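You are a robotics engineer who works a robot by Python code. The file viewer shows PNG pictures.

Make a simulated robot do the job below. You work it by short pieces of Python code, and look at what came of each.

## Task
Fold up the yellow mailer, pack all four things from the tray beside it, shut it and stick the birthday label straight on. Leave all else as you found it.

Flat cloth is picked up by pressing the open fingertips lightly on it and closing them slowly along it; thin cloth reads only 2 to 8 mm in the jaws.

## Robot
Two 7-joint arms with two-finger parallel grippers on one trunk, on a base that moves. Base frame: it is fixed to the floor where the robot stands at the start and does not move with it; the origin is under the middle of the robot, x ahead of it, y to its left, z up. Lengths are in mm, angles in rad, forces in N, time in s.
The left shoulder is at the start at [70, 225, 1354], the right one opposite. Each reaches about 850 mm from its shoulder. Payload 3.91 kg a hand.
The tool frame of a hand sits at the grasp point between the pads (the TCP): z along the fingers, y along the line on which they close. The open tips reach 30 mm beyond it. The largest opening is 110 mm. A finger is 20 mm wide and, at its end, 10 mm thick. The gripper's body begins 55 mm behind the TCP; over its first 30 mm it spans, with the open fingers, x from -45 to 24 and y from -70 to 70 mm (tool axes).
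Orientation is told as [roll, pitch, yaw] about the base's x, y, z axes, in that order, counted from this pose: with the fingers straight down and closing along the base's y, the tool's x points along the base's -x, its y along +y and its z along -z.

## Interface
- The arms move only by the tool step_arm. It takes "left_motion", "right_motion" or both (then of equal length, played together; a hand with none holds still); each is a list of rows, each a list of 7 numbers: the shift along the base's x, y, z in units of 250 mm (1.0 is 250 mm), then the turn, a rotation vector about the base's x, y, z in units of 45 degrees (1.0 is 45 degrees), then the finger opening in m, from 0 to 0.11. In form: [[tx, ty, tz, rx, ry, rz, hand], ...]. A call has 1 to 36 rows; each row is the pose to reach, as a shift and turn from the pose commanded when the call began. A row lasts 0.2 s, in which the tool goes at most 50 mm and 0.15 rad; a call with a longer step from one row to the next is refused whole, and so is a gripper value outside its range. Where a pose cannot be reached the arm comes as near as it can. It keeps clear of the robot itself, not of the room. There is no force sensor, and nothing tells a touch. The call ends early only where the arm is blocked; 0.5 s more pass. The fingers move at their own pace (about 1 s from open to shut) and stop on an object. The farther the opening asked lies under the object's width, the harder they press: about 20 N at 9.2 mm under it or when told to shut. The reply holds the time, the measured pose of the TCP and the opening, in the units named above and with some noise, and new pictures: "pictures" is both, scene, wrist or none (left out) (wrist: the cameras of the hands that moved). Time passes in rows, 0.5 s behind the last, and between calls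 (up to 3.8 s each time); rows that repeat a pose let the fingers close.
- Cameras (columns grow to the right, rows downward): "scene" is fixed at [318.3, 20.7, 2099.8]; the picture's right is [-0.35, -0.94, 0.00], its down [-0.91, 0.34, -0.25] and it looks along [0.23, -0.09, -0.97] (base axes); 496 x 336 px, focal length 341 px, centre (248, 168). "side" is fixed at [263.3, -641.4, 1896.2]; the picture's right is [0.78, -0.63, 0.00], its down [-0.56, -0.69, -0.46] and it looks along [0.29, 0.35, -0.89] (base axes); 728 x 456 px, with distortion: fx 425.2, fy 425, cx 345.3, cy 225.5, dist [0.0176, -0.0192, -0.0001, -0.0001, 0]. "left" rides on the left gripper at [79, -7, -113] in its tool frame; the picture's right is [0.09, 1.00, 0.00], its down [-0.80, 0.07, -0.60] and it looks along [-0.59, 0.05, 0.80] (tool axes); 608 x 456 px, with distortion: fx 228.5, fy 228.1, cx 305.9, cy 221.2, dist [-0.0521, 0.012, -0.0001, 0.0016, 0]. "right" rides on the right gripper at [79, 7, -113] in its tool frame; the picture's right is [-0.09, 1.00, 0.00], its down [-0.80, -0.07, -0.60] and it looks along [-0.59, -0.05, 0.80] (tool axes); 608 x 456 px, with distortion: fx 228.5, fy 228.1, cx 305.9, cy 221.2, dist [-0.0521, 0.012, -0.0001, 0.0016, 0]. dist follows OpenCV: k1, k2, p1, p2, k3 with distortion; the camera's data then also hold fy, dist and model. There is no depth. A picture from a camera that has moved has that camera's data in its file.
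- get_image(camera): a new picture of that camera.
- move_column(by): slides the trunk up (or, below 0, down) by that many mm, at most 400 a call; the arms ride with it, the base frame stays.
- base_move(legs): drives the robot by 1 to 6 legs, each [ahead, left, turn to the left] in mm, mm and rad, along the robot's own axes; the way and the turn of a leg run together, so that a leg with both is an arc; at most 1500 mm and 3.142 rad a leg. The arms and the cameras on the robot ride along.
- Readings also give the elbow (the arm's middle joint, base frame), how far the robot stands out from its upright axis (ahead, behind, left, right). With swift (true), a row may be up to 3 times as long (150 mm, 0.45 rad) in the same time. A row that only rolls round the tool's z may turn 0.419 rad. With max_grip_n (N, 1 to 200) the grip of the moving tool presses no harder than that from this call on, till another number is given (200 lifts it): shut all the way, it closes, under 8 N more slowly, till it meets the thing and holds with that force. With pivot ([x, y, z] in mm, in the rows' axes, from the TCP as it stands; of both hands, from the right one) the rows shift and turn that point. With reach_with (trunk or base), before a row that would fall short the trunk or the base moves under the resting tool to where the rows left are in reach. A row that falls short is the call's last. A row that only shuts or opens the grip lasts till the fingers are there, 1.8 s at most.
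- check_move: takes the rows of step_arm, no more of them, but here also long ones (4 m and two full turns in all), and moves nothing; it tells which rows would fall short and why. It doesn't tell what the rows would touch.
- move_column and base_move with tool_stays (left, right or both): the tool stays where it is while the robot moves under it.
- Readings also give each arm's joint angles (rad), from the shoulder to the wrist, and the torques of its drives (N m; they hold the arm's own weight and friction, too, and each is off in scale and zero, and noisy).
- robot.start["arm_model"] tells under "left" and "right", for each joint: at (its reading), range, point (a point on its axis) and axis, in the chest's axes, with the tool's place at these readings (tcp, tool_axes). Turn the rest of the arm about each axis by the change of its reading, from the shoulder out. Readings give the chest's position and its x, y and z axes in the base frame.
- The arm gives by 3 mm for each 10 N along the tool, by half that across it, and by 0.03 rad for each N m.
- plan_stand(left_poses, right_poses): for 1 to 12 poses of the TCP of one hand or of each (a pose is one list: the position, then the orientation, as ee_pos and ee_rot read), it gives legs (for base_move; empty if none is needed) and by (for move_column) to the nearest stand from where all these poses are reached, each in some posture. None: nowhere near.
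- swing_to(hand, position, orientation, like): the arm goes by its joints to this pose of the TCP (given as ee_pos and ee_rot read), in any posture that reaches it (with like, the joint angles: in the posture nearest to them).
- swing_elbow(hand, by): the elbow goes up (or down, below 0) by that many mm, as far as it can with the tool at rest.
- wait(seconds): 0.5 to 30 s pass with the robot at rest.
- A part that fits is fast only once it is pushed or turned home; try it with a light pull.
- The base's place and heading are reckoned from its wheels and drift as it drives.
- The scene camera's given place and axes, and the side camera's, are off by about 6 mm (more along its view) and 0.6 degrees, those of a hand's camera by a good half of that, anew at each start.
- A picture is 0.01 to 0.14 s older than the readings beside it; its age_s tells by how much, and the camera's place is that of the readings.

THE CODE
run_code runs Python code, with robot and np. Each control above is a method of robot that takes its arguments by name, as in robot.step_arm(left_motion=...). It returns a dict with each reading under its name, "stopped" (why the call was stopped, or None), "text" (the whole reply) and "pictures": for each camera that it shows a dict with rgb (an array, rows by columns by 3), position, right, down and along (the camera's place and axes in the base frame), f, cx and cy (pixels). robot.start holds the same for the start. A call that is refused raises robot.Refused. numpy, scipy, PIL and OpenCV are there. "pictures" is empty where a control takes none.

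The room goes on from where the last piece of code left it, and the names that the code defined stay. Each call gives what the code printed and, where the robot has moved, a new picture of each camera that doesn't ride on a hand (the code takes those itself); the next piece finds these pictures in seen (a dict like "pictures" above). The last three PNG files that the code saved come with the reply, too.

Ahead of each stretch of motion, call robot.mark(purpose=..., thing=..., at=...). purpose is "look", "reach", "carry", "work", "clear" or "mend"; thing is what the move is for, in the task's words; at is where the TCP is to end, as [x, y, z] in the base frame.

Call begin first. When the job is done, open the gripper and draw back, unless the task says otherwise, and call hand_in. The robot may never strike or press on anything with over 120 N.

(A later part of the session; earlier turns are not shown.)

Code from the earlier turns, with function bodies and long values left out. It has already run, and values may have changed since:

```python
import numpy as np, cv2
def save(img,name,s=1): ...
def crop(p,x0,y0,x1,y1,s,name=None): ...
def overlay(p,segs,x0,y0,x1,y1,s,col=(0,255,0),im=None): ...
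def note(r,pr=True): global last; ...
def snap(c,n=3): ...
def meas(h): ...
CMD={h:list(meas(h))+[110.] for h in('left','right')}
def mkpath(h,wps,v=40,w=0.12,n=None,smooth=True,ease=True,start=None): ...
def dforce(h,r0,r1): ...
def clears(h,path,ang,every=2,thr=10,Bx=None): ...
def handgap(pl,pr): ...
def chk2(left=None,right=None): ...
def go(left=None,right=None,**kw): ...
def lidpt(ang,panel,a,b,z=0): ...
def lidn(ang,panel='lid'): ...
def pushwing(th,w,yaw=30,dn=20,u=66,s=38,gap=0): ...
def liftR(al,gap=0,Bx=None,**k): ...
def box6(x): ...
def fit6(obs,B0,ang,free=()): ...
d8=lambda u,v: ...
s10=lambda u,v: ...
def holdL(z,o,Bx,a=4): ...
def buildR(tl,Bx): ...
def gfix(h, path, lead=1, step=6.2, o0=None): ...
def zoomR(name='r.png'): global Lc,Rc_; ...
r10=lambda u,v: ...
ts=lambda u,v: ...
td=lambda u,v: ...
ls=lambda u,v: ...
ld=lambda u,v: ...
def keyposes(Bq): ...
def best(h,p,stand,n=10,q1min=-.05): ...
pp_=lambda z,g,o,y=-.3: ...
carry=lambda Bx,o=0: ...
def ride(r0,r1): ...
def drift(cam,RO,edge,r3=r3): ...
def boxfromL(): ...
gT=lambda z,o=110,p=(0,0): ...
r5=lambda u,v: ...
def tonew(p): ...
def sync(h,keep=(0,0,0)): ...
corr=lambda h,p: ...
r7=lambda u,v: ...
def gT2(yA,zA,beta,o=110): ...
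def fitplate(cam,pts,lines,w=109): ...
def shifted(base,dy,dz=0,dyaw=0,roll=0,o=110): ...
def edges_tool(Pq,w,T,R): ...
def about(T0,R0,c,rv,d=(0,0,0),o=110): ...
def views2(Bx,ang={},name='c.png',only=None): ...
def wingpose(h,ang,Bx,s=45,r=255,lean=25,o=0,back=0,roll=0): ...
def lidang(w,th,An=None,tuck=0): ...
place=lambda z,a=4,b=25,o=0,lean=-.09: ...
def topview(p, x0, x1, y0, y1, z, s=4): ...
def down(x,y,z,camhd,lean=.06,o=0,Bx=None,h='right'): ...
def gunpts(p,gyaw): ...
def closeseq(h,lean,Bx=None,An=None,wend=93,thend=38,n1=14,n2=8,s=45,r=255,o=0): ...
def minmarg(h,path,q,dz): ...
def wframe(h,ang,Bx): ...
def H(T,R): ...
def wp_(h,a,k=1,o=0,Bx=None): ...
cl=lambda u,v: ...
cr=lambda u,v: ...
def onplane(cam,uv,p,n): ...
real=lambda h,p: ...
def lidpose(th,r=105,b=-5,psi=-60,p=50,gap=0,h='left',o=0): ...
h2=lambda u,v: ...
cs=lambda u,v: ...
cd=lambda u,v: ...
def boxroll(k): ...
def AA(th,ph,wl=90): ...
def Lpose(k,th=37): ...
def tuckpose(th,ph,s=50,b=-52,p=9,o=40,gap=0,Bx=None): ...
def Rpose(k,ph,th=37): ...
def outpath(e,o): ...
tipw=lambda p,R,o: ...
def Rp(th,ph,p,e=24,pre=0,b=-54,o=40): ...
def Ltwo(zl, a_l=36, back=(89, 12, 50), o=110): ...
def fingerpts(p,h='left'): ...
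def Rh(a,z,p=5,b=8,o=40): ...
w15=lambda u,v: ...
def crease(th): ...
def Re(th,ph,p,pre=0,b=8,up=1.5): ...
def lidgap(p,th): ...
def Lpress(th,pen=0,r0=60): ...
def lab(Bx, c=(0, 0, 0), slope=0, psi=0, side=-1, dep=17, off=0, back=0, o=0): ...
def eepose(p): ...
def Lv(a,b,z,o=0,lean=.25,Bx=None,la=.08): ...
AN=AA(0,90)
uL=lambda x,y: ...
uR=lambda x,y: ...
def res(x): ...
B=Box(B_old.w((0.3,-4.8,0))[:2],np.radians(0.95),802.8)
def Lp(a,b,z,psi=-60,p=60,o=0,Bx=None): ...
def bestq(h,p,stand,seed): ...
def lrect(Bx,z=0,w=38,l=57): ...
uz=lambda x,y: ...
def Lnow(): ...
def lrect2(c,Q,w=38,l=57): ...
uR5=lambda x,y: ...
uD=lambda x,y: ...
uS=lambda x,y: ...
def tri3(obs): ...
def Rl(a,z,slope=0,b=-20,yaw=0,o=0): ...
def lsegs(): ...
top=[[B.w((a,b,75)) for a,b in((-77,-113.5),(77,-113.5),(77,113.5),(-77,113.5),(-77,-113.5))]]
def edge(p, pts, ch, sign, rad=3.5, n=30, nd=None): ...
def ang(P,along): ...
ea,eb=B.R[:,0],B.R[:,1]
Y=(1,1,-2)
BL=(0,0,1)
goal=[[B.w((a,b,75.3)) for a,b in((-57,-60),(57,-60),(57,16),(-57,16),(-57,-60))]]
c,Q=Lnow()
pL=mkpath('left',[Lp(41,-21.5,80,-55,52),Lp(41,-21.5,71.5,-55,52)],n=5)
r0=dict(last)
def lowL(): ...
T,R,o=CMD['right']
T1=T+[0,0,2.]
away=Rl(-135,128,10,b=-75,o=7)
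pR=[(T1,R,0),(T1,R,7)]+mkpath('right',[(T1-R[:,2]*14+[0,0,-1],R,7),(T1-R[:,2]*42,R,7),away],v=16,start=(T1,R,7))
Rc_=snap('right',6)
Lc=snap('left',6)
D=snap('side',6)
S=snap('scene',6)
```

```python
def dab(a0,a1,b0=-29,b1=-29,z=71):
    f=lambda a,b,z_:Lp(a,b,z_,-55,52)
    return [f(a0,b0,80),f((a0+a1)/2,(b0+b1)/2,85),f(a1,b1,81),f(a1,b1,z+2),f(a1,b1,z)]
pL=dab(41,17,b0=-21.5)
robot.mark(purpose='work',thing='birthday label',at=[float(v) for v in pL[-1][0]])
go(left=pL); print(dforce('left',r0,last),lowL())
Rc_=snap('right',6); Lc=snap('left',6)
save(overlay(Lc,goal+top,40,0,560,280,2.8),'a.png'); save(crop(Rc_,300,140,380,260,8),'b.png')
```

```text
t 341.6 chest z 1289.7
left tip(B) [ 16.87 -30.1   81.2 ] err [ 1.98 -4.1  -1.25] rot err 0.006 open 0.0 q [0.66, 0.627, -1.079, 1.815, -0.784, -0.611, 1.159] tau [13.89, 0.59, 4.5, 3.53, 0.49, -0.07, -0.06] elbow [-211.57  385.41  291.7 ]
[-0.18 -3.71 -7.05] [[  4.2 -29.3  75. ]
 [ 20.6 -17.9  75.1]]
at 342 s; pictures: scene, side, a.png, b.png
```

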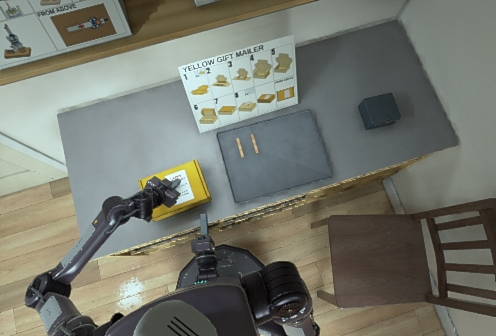

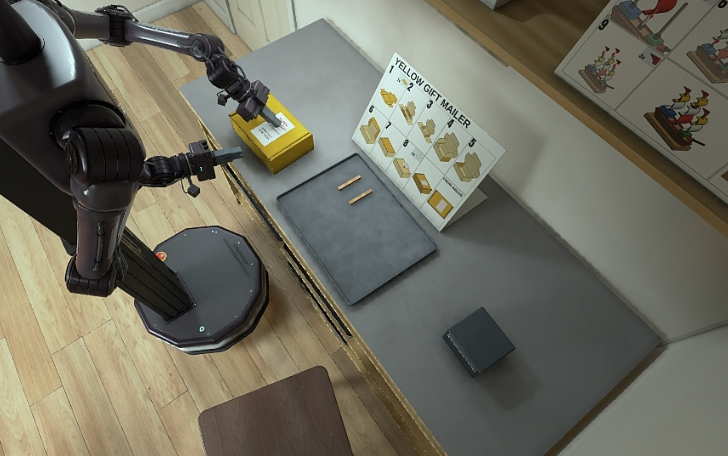

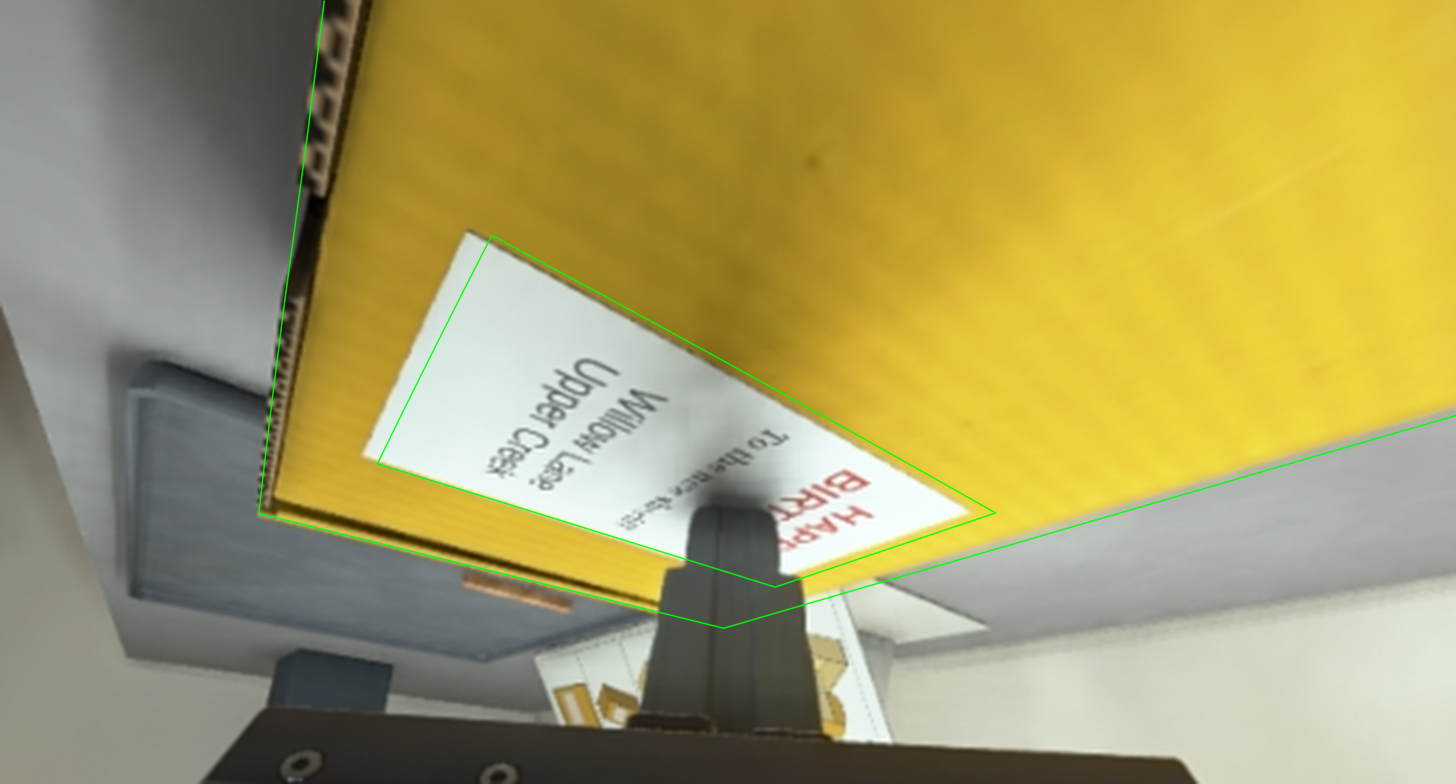

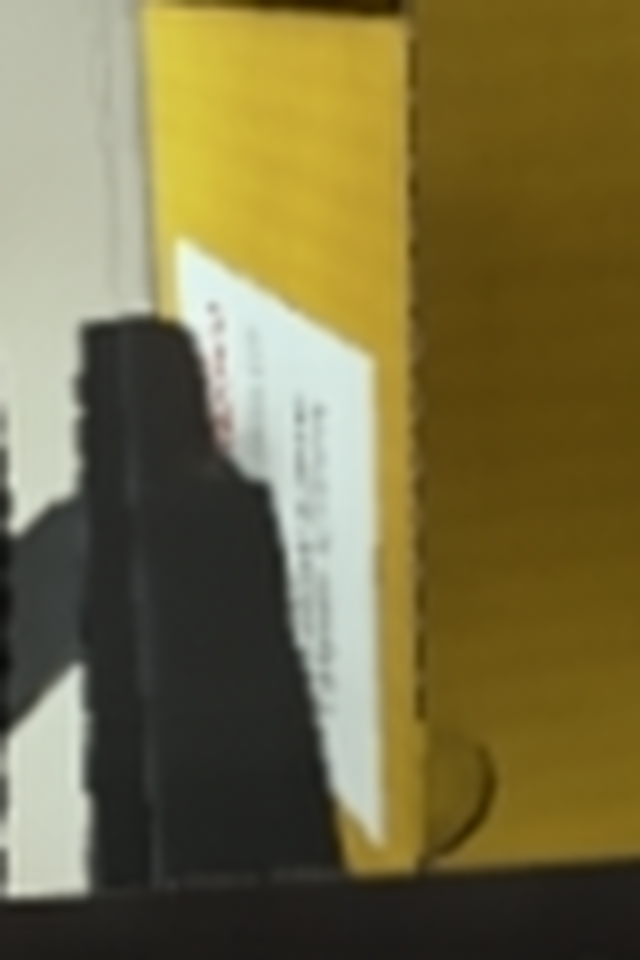

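```python
pL=dab(17,-12,b1=-28,z=70.5)+dab(-12,-41,b0=-28,b1=-28,z=70)
print(chk2(left=pL)); clears('left',[real('left',p) for p in pL[-1:]],AN,thr=15); print(handgap(real('left',pL[-1]),real('right',CMD['right'])))
robot.mark(purpose='work',thing='birthday label',at=[float(v) for v in pL[-1][0]])
go(left=pL); print(dforce('left',r0,last),lowL())
Rc_=snap('right',6); Lc=snap('left',6)
save(overlay(Lc,goal+top,120,0,608,280,2.8),'a.png'); save(crop(Rc_,280,110,440,270,6),'b.png')
```

```text
every row is in reach
left 0 [-41.   -28.    76.16] {'fin+:lid': 0, 'fin-:lid': 0}
40.5344366478248
t 343.8 chest z 1289.8
left tip(B) [-42.82 -28.82  76.68] err [ 0.33 -3.85 -4.73] rot err 0.005 open 0.0 q [0.576, 0.7, -1.129, 1.991, -0.709, -0.709, 1.176] tau [13.33, 3.21, 5.72, 3.67, 0.76, -0.3, 0.0] elbow [-235.48  408.71  292.7 ]
[-0.79 -0.06 -3.61] [[-55.5 -28.   70.5]
 [-39.1 -16.6  70.6]]
at 344 s; pictures: scene, side, a.png, b.png
```

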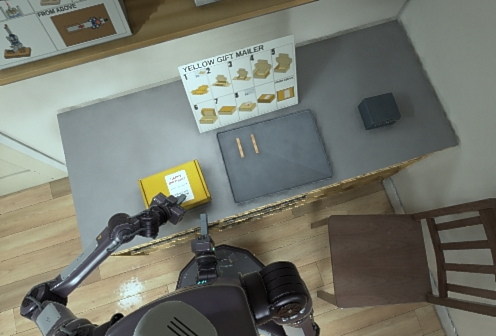

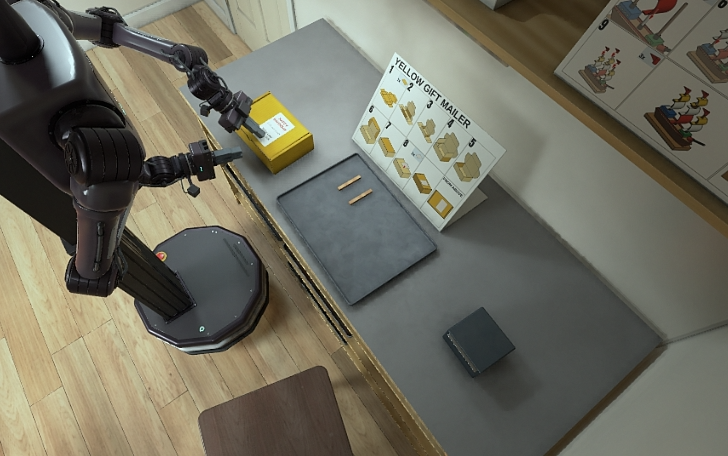

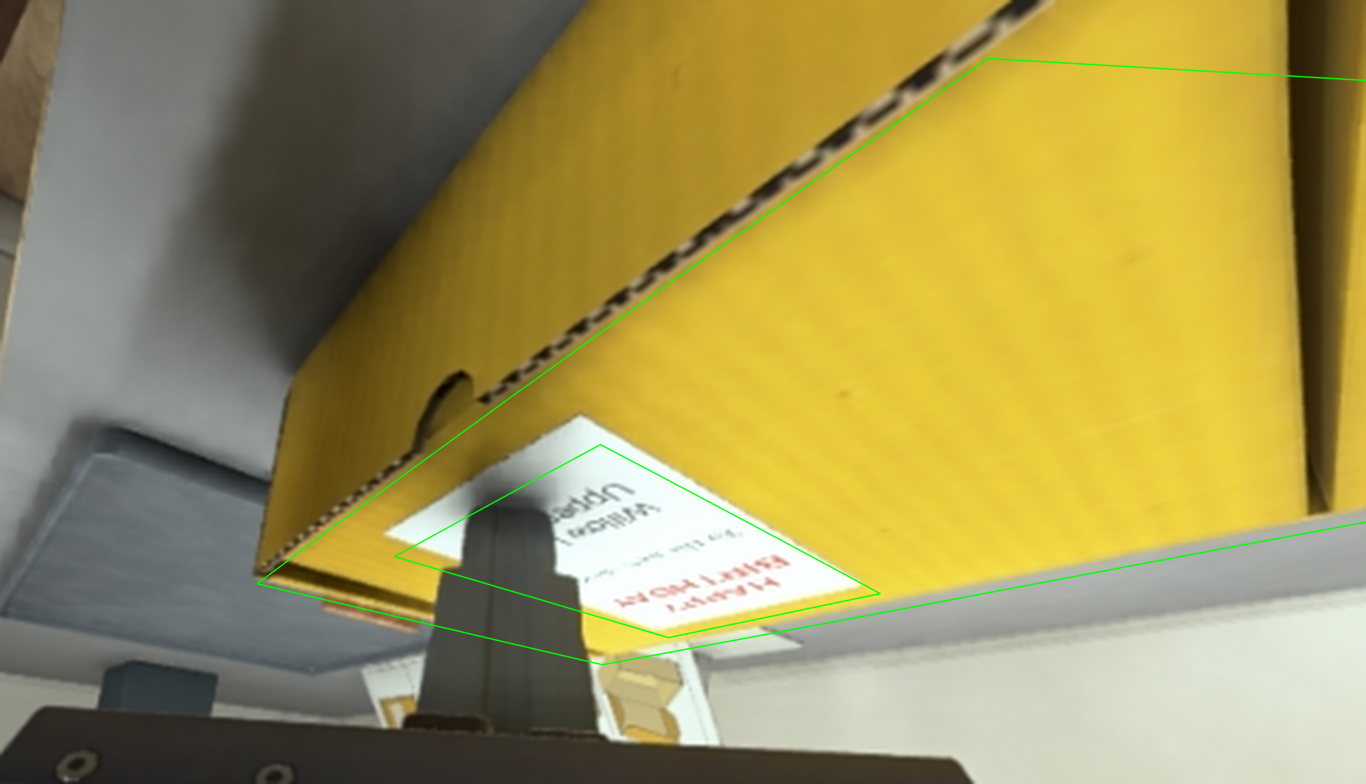

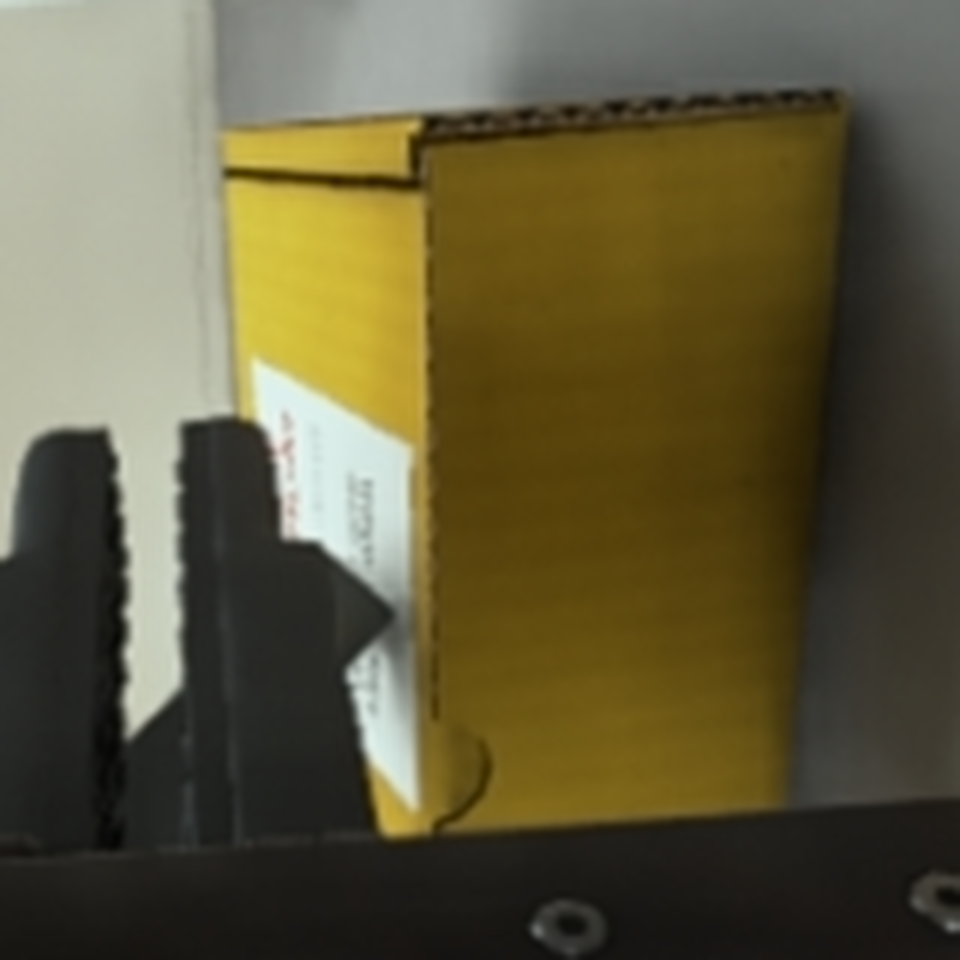

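```python
endL=Lp(-30,95,215,-55,52,o=70); endR=Rl(-165,185,12,b=-175,o=70)
pL=gfix('left',mkpath('left',[Lp(-41,-26,92,-55,52),Lp(-38,10,150,-55,52,o=30),endL],v=26),lead=0)
pR=gfix('right',mkpath('right',[endR],n=len(pL)),lead=0)
print(len(pL),[round(p[2]) for p in pL],chk2(pL,pR),min(handgap(real('left',a),real('right',b)) for a,b in zip(pL,pR)))
clears('left',[real('left',p) for p in pL],AN,every=1,thr=8); clears('right',[real('right',p) for p in pR],AN,every=1,thr=15)
```

```text
9 [0, 0, 12, 27, 39, 49, 58, 58, 70] every row is in reach 53.88593692637197
at 344 s; pictures: scene, side
```

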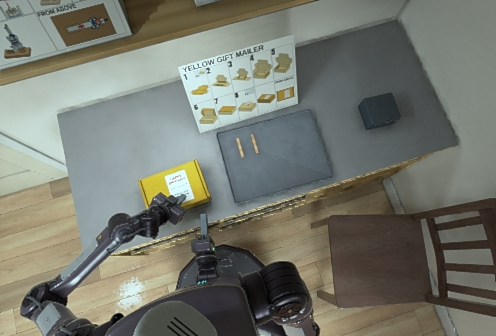

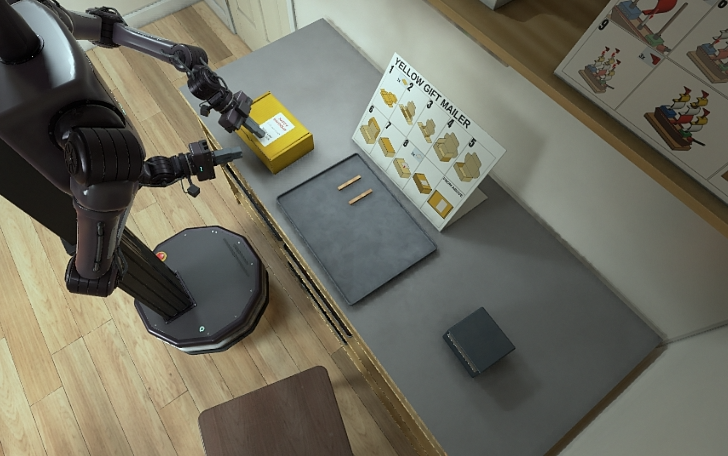

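```python
T,R,o=CMD['left']
robot.mark(purpose='work',thing='birthday label',at=[float(v) for v in T+[0,0,-2.5]])
go(left=[(T+[0,0,-2.5],R,0)]); print(dforce('left',r0,last),lowL())
```

```text
t 344.2 chest z 1290.1
left tip(B) [-42.68 -28.51  77.76] err [ 0.39 -3.46 -1.23] rot err 0.006 open 0.0 q [0.574, 0.7, -1.129, 1.988, -0.702, -0.705, 1.169] tau [12.2, 2.7, 4.41, 2.67, 0.45, -0.39, -0.05] elbow [-235.48  408.71  292.7 ]
[-0.16 -1.84 -7.94] [[-55.4 -27.7  71.6]
 [-38.9 -16.3  71.6]]
at 344 s; pictures: scene, side
```

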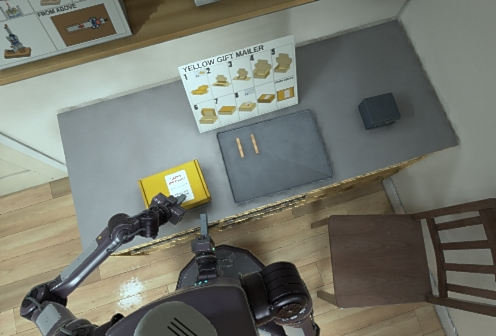

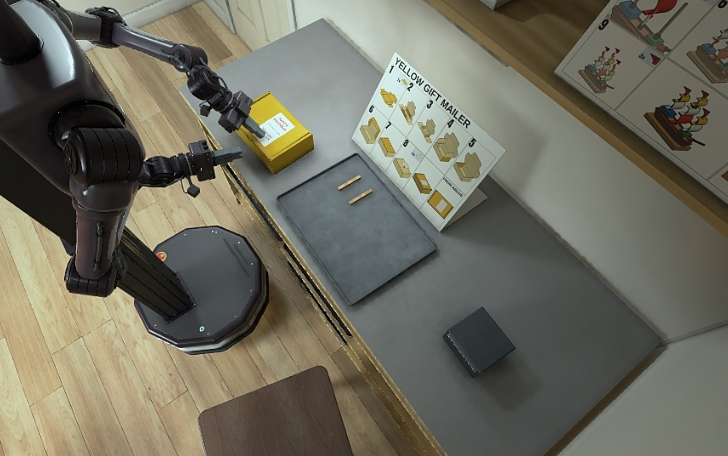

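```python
pL=gfix('left',mkpath('left',[Lp(-41,-26,92,-55,52),Lp(-38,10,150,-55,52,o=30),endL],v=26),lead=0)
pR=gfix('right',mkpath('right',[endR],n=len(pL)),lead=0)
robot.mark(purpose='clear',thing='yellow mailer',at=[float(v) for v in endL[0]])
go(left=pL,right=pR)
Rc_=snap('right',8); Lc=snap('left',8); D=snap('side',8); S=snap('scene',8)
save(np.hstack([crop(Lc,200,60,520,260,3),crop(Rc_,250,100,450,300,3)]),'a.png')
save(np.hstack([crop(S,125,145,225,230,8),crop(D,220,90,320,175,8)]),'c.png')
```

```text
t 347.0 chest z 1290.1
left tip(B) [-30.91  94.1  219.1 ] err [ 1.21 -3.96 -7.3 ] rot err 0.007 open 69.4 q [0.723, 1.117, -0.766, 2.313, -1.126, -0.305, 1.562] tau [14.16, 5.6, 6.13, 2.39, 1.09, -0.29, 0.08] elbow [-264.73  490.91  389.8 ]
right tip(B) [-167.34 -176.59  185.82] err [ 0.01 -0.43  0.  ] rot err 0.006 open 70.4 q [-0.63, 0.613, -1.096, 2.363, 1.365, 0.105, -1.681] tau [-2.58, 0.75, -1.23, 8.28, -0.07, 0.96, 0.05] elbow [-568.7  -361.37  274.7 ]
at 347 s; pictures: scene, side, a.png, c.png
```

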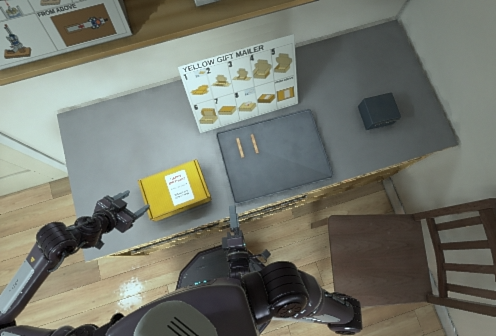

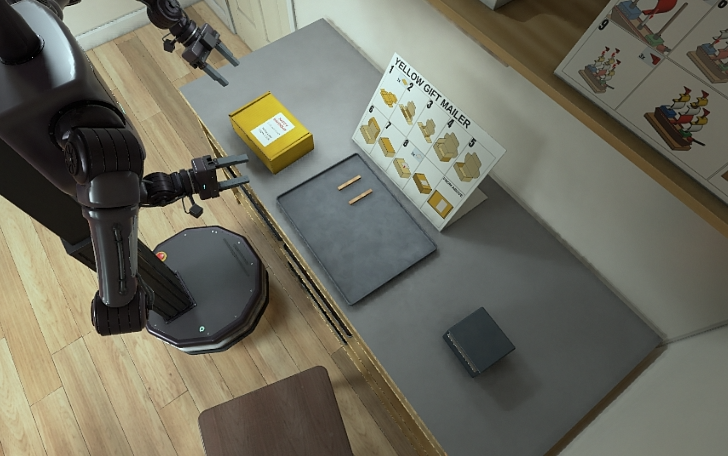

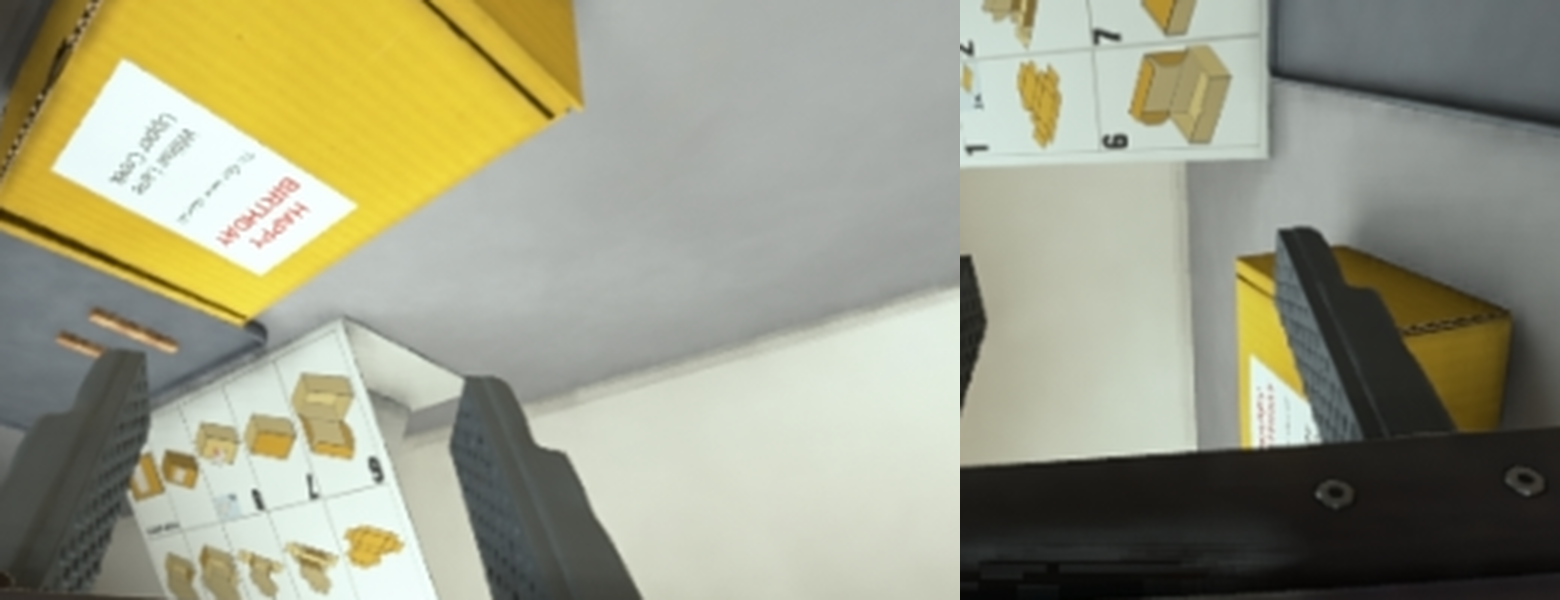

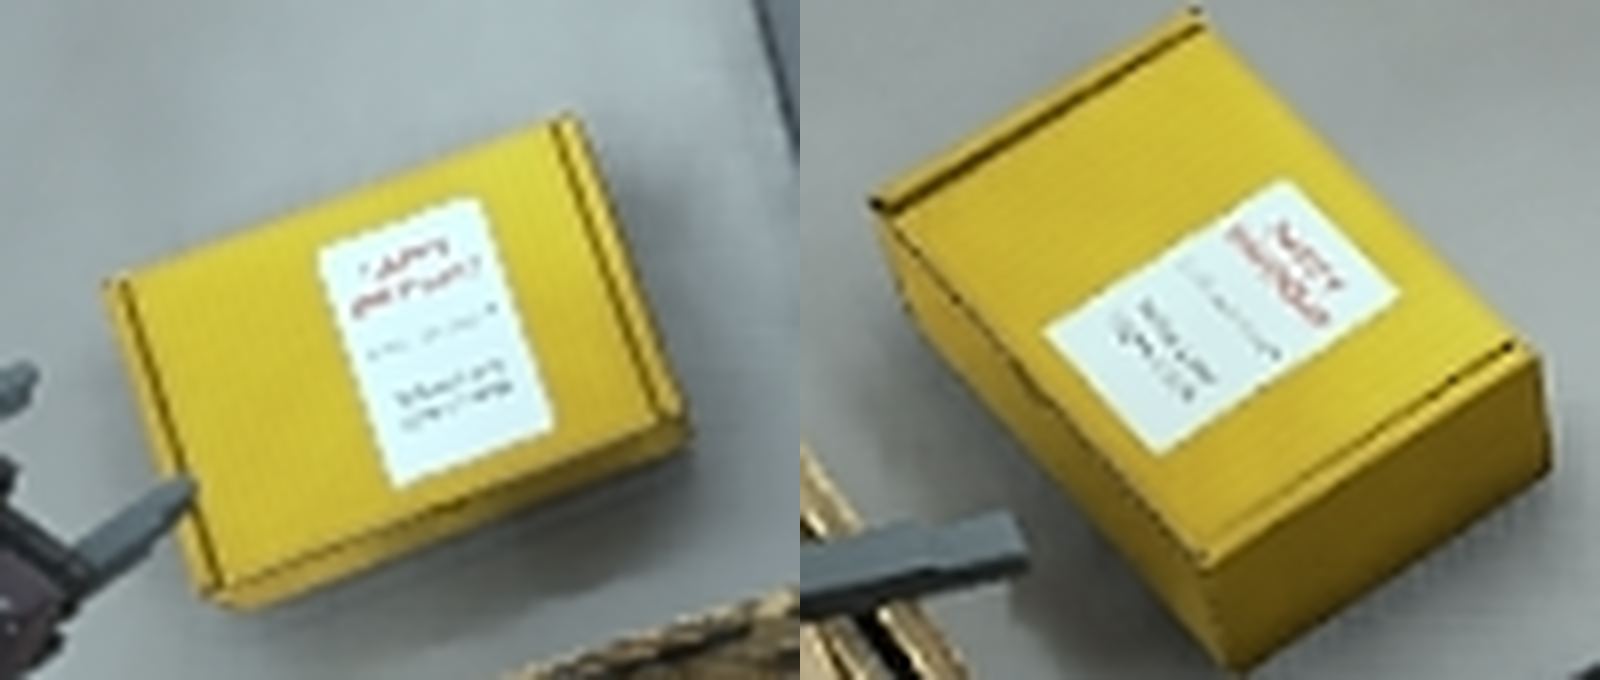

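```python
zl=lambda a:75-(76-a)*0.028
for nm,p in(('scene',S),('side',D),('left',Lc)):
    print(nm,'| back',ang(edge(p,[B.w((74.5,b,75)) for b in(-95,90)],Y,-1,nd=ea),'b'))
    print('   far ',ang(edge(p,[B.w((53.5,b,zl(53.5))) for b in(-54,10)],BL,-1,nd=ea),'b'),'| near',ang(edge(p,[B.w((-60.5,b,zl(-60.5))) for b in(-54,10)],BL,-1,nd=-ea),'b'))
    print('   L',ang(edge(p,[B.w((a,16,zl(a))) for a in(-54,47)],BL,-1,nd=eb),'a'),'| R',ang(edge(p,[B.w((a,-60,zl(a))) for a in(-54,47)],BL,-1,nd=-eb),'a'))
P0=robot.start['pictures']
save(np.vstack([np.hstack([P0['side']['rgb'],D['rgb']]),np.hstack([cv2.resize(P0['scene']['rgb'],(728,493)),cv2.resize(S['rgb'],(728,493))])]),'a.png')
```

```text
scene | back yaw -0.20 pos 75.9 rms 0.17 n 30
   far  yaw -0.42 pos 55.9 rms 0.38 n 30 | near yaw -0.52 pos -60.5 rms 0.21 n 30
   L yaw -0.40 pos 17.8 rms 0.35 n 30 | R yaw -0.64 pos -60.0 rms 0.25 n 30
side | back yaw -0.18 pos 74.3 rms 0.08 n 30
   far  yaw -0.07 pos 53.1 rms 0.03 n 30 | near yaw -0.50 pos -61.5 rms 0.08 n 30
   L yaw -0.24 pos 15.3 rms 0.27 n 30 | R yaw -0.39 pos -61.4 rms 0.24 n 30
left | back yaw -0.36 pos 73.3 rms 0.12 n 30
   far  yaw -0.57 pos 53.3 rms 0.08 n 30 | near yaw -0.60 pos -60.5 rms 0.07 n 30
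   L yaw -0.54 pos 14.1 rms 0.07 n 30 | R yaw -1.15 pos -62.0 rms 0.14 n 30
at 347 s; pictures: a.png
```

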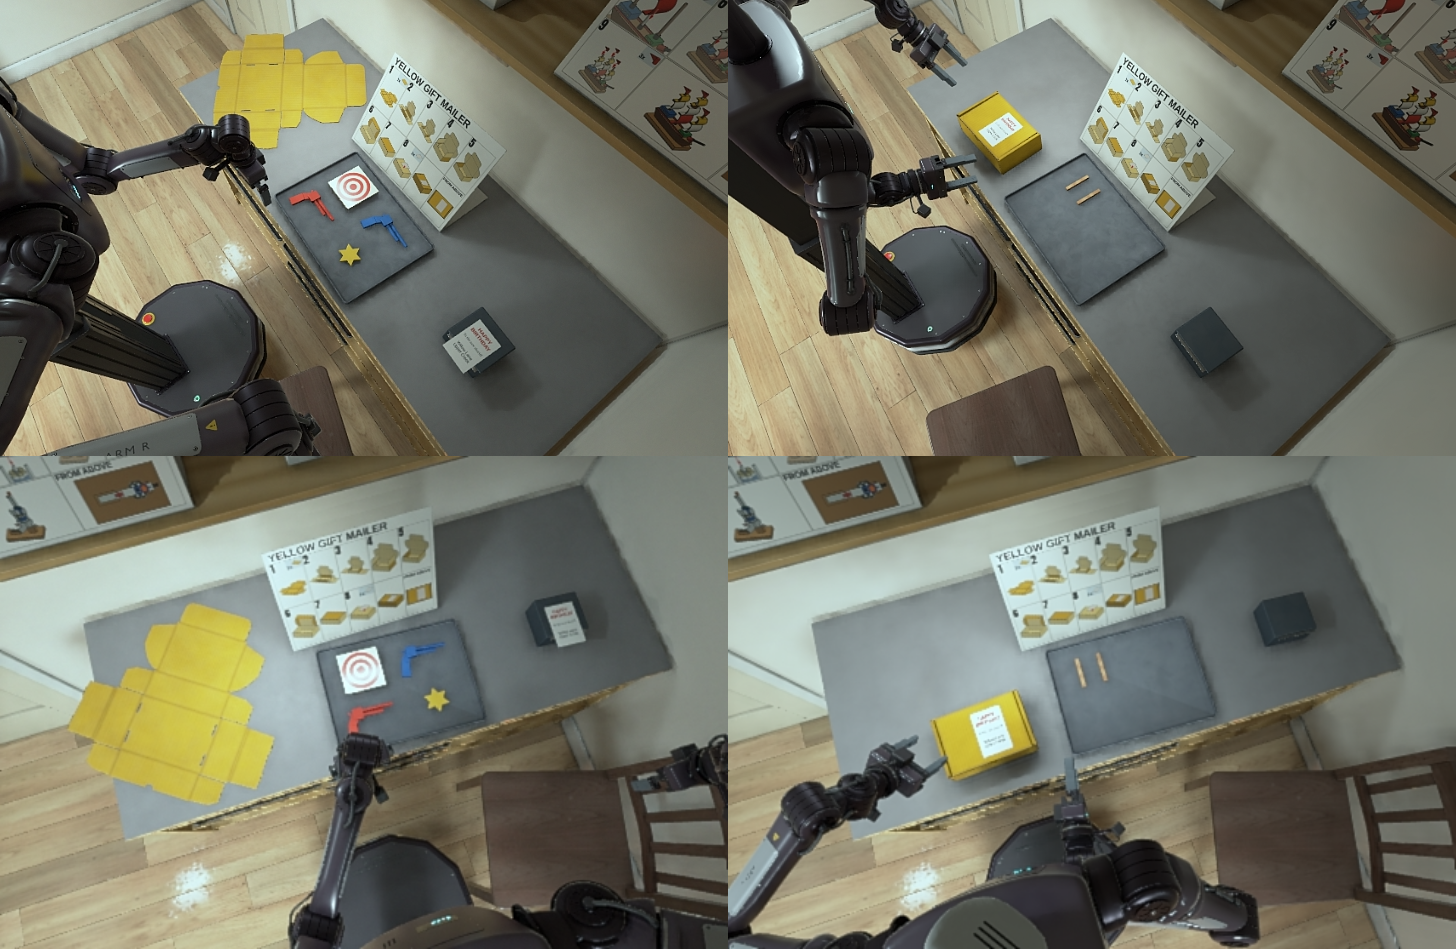

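Request:
hand_in()

```text
Handed in.
```

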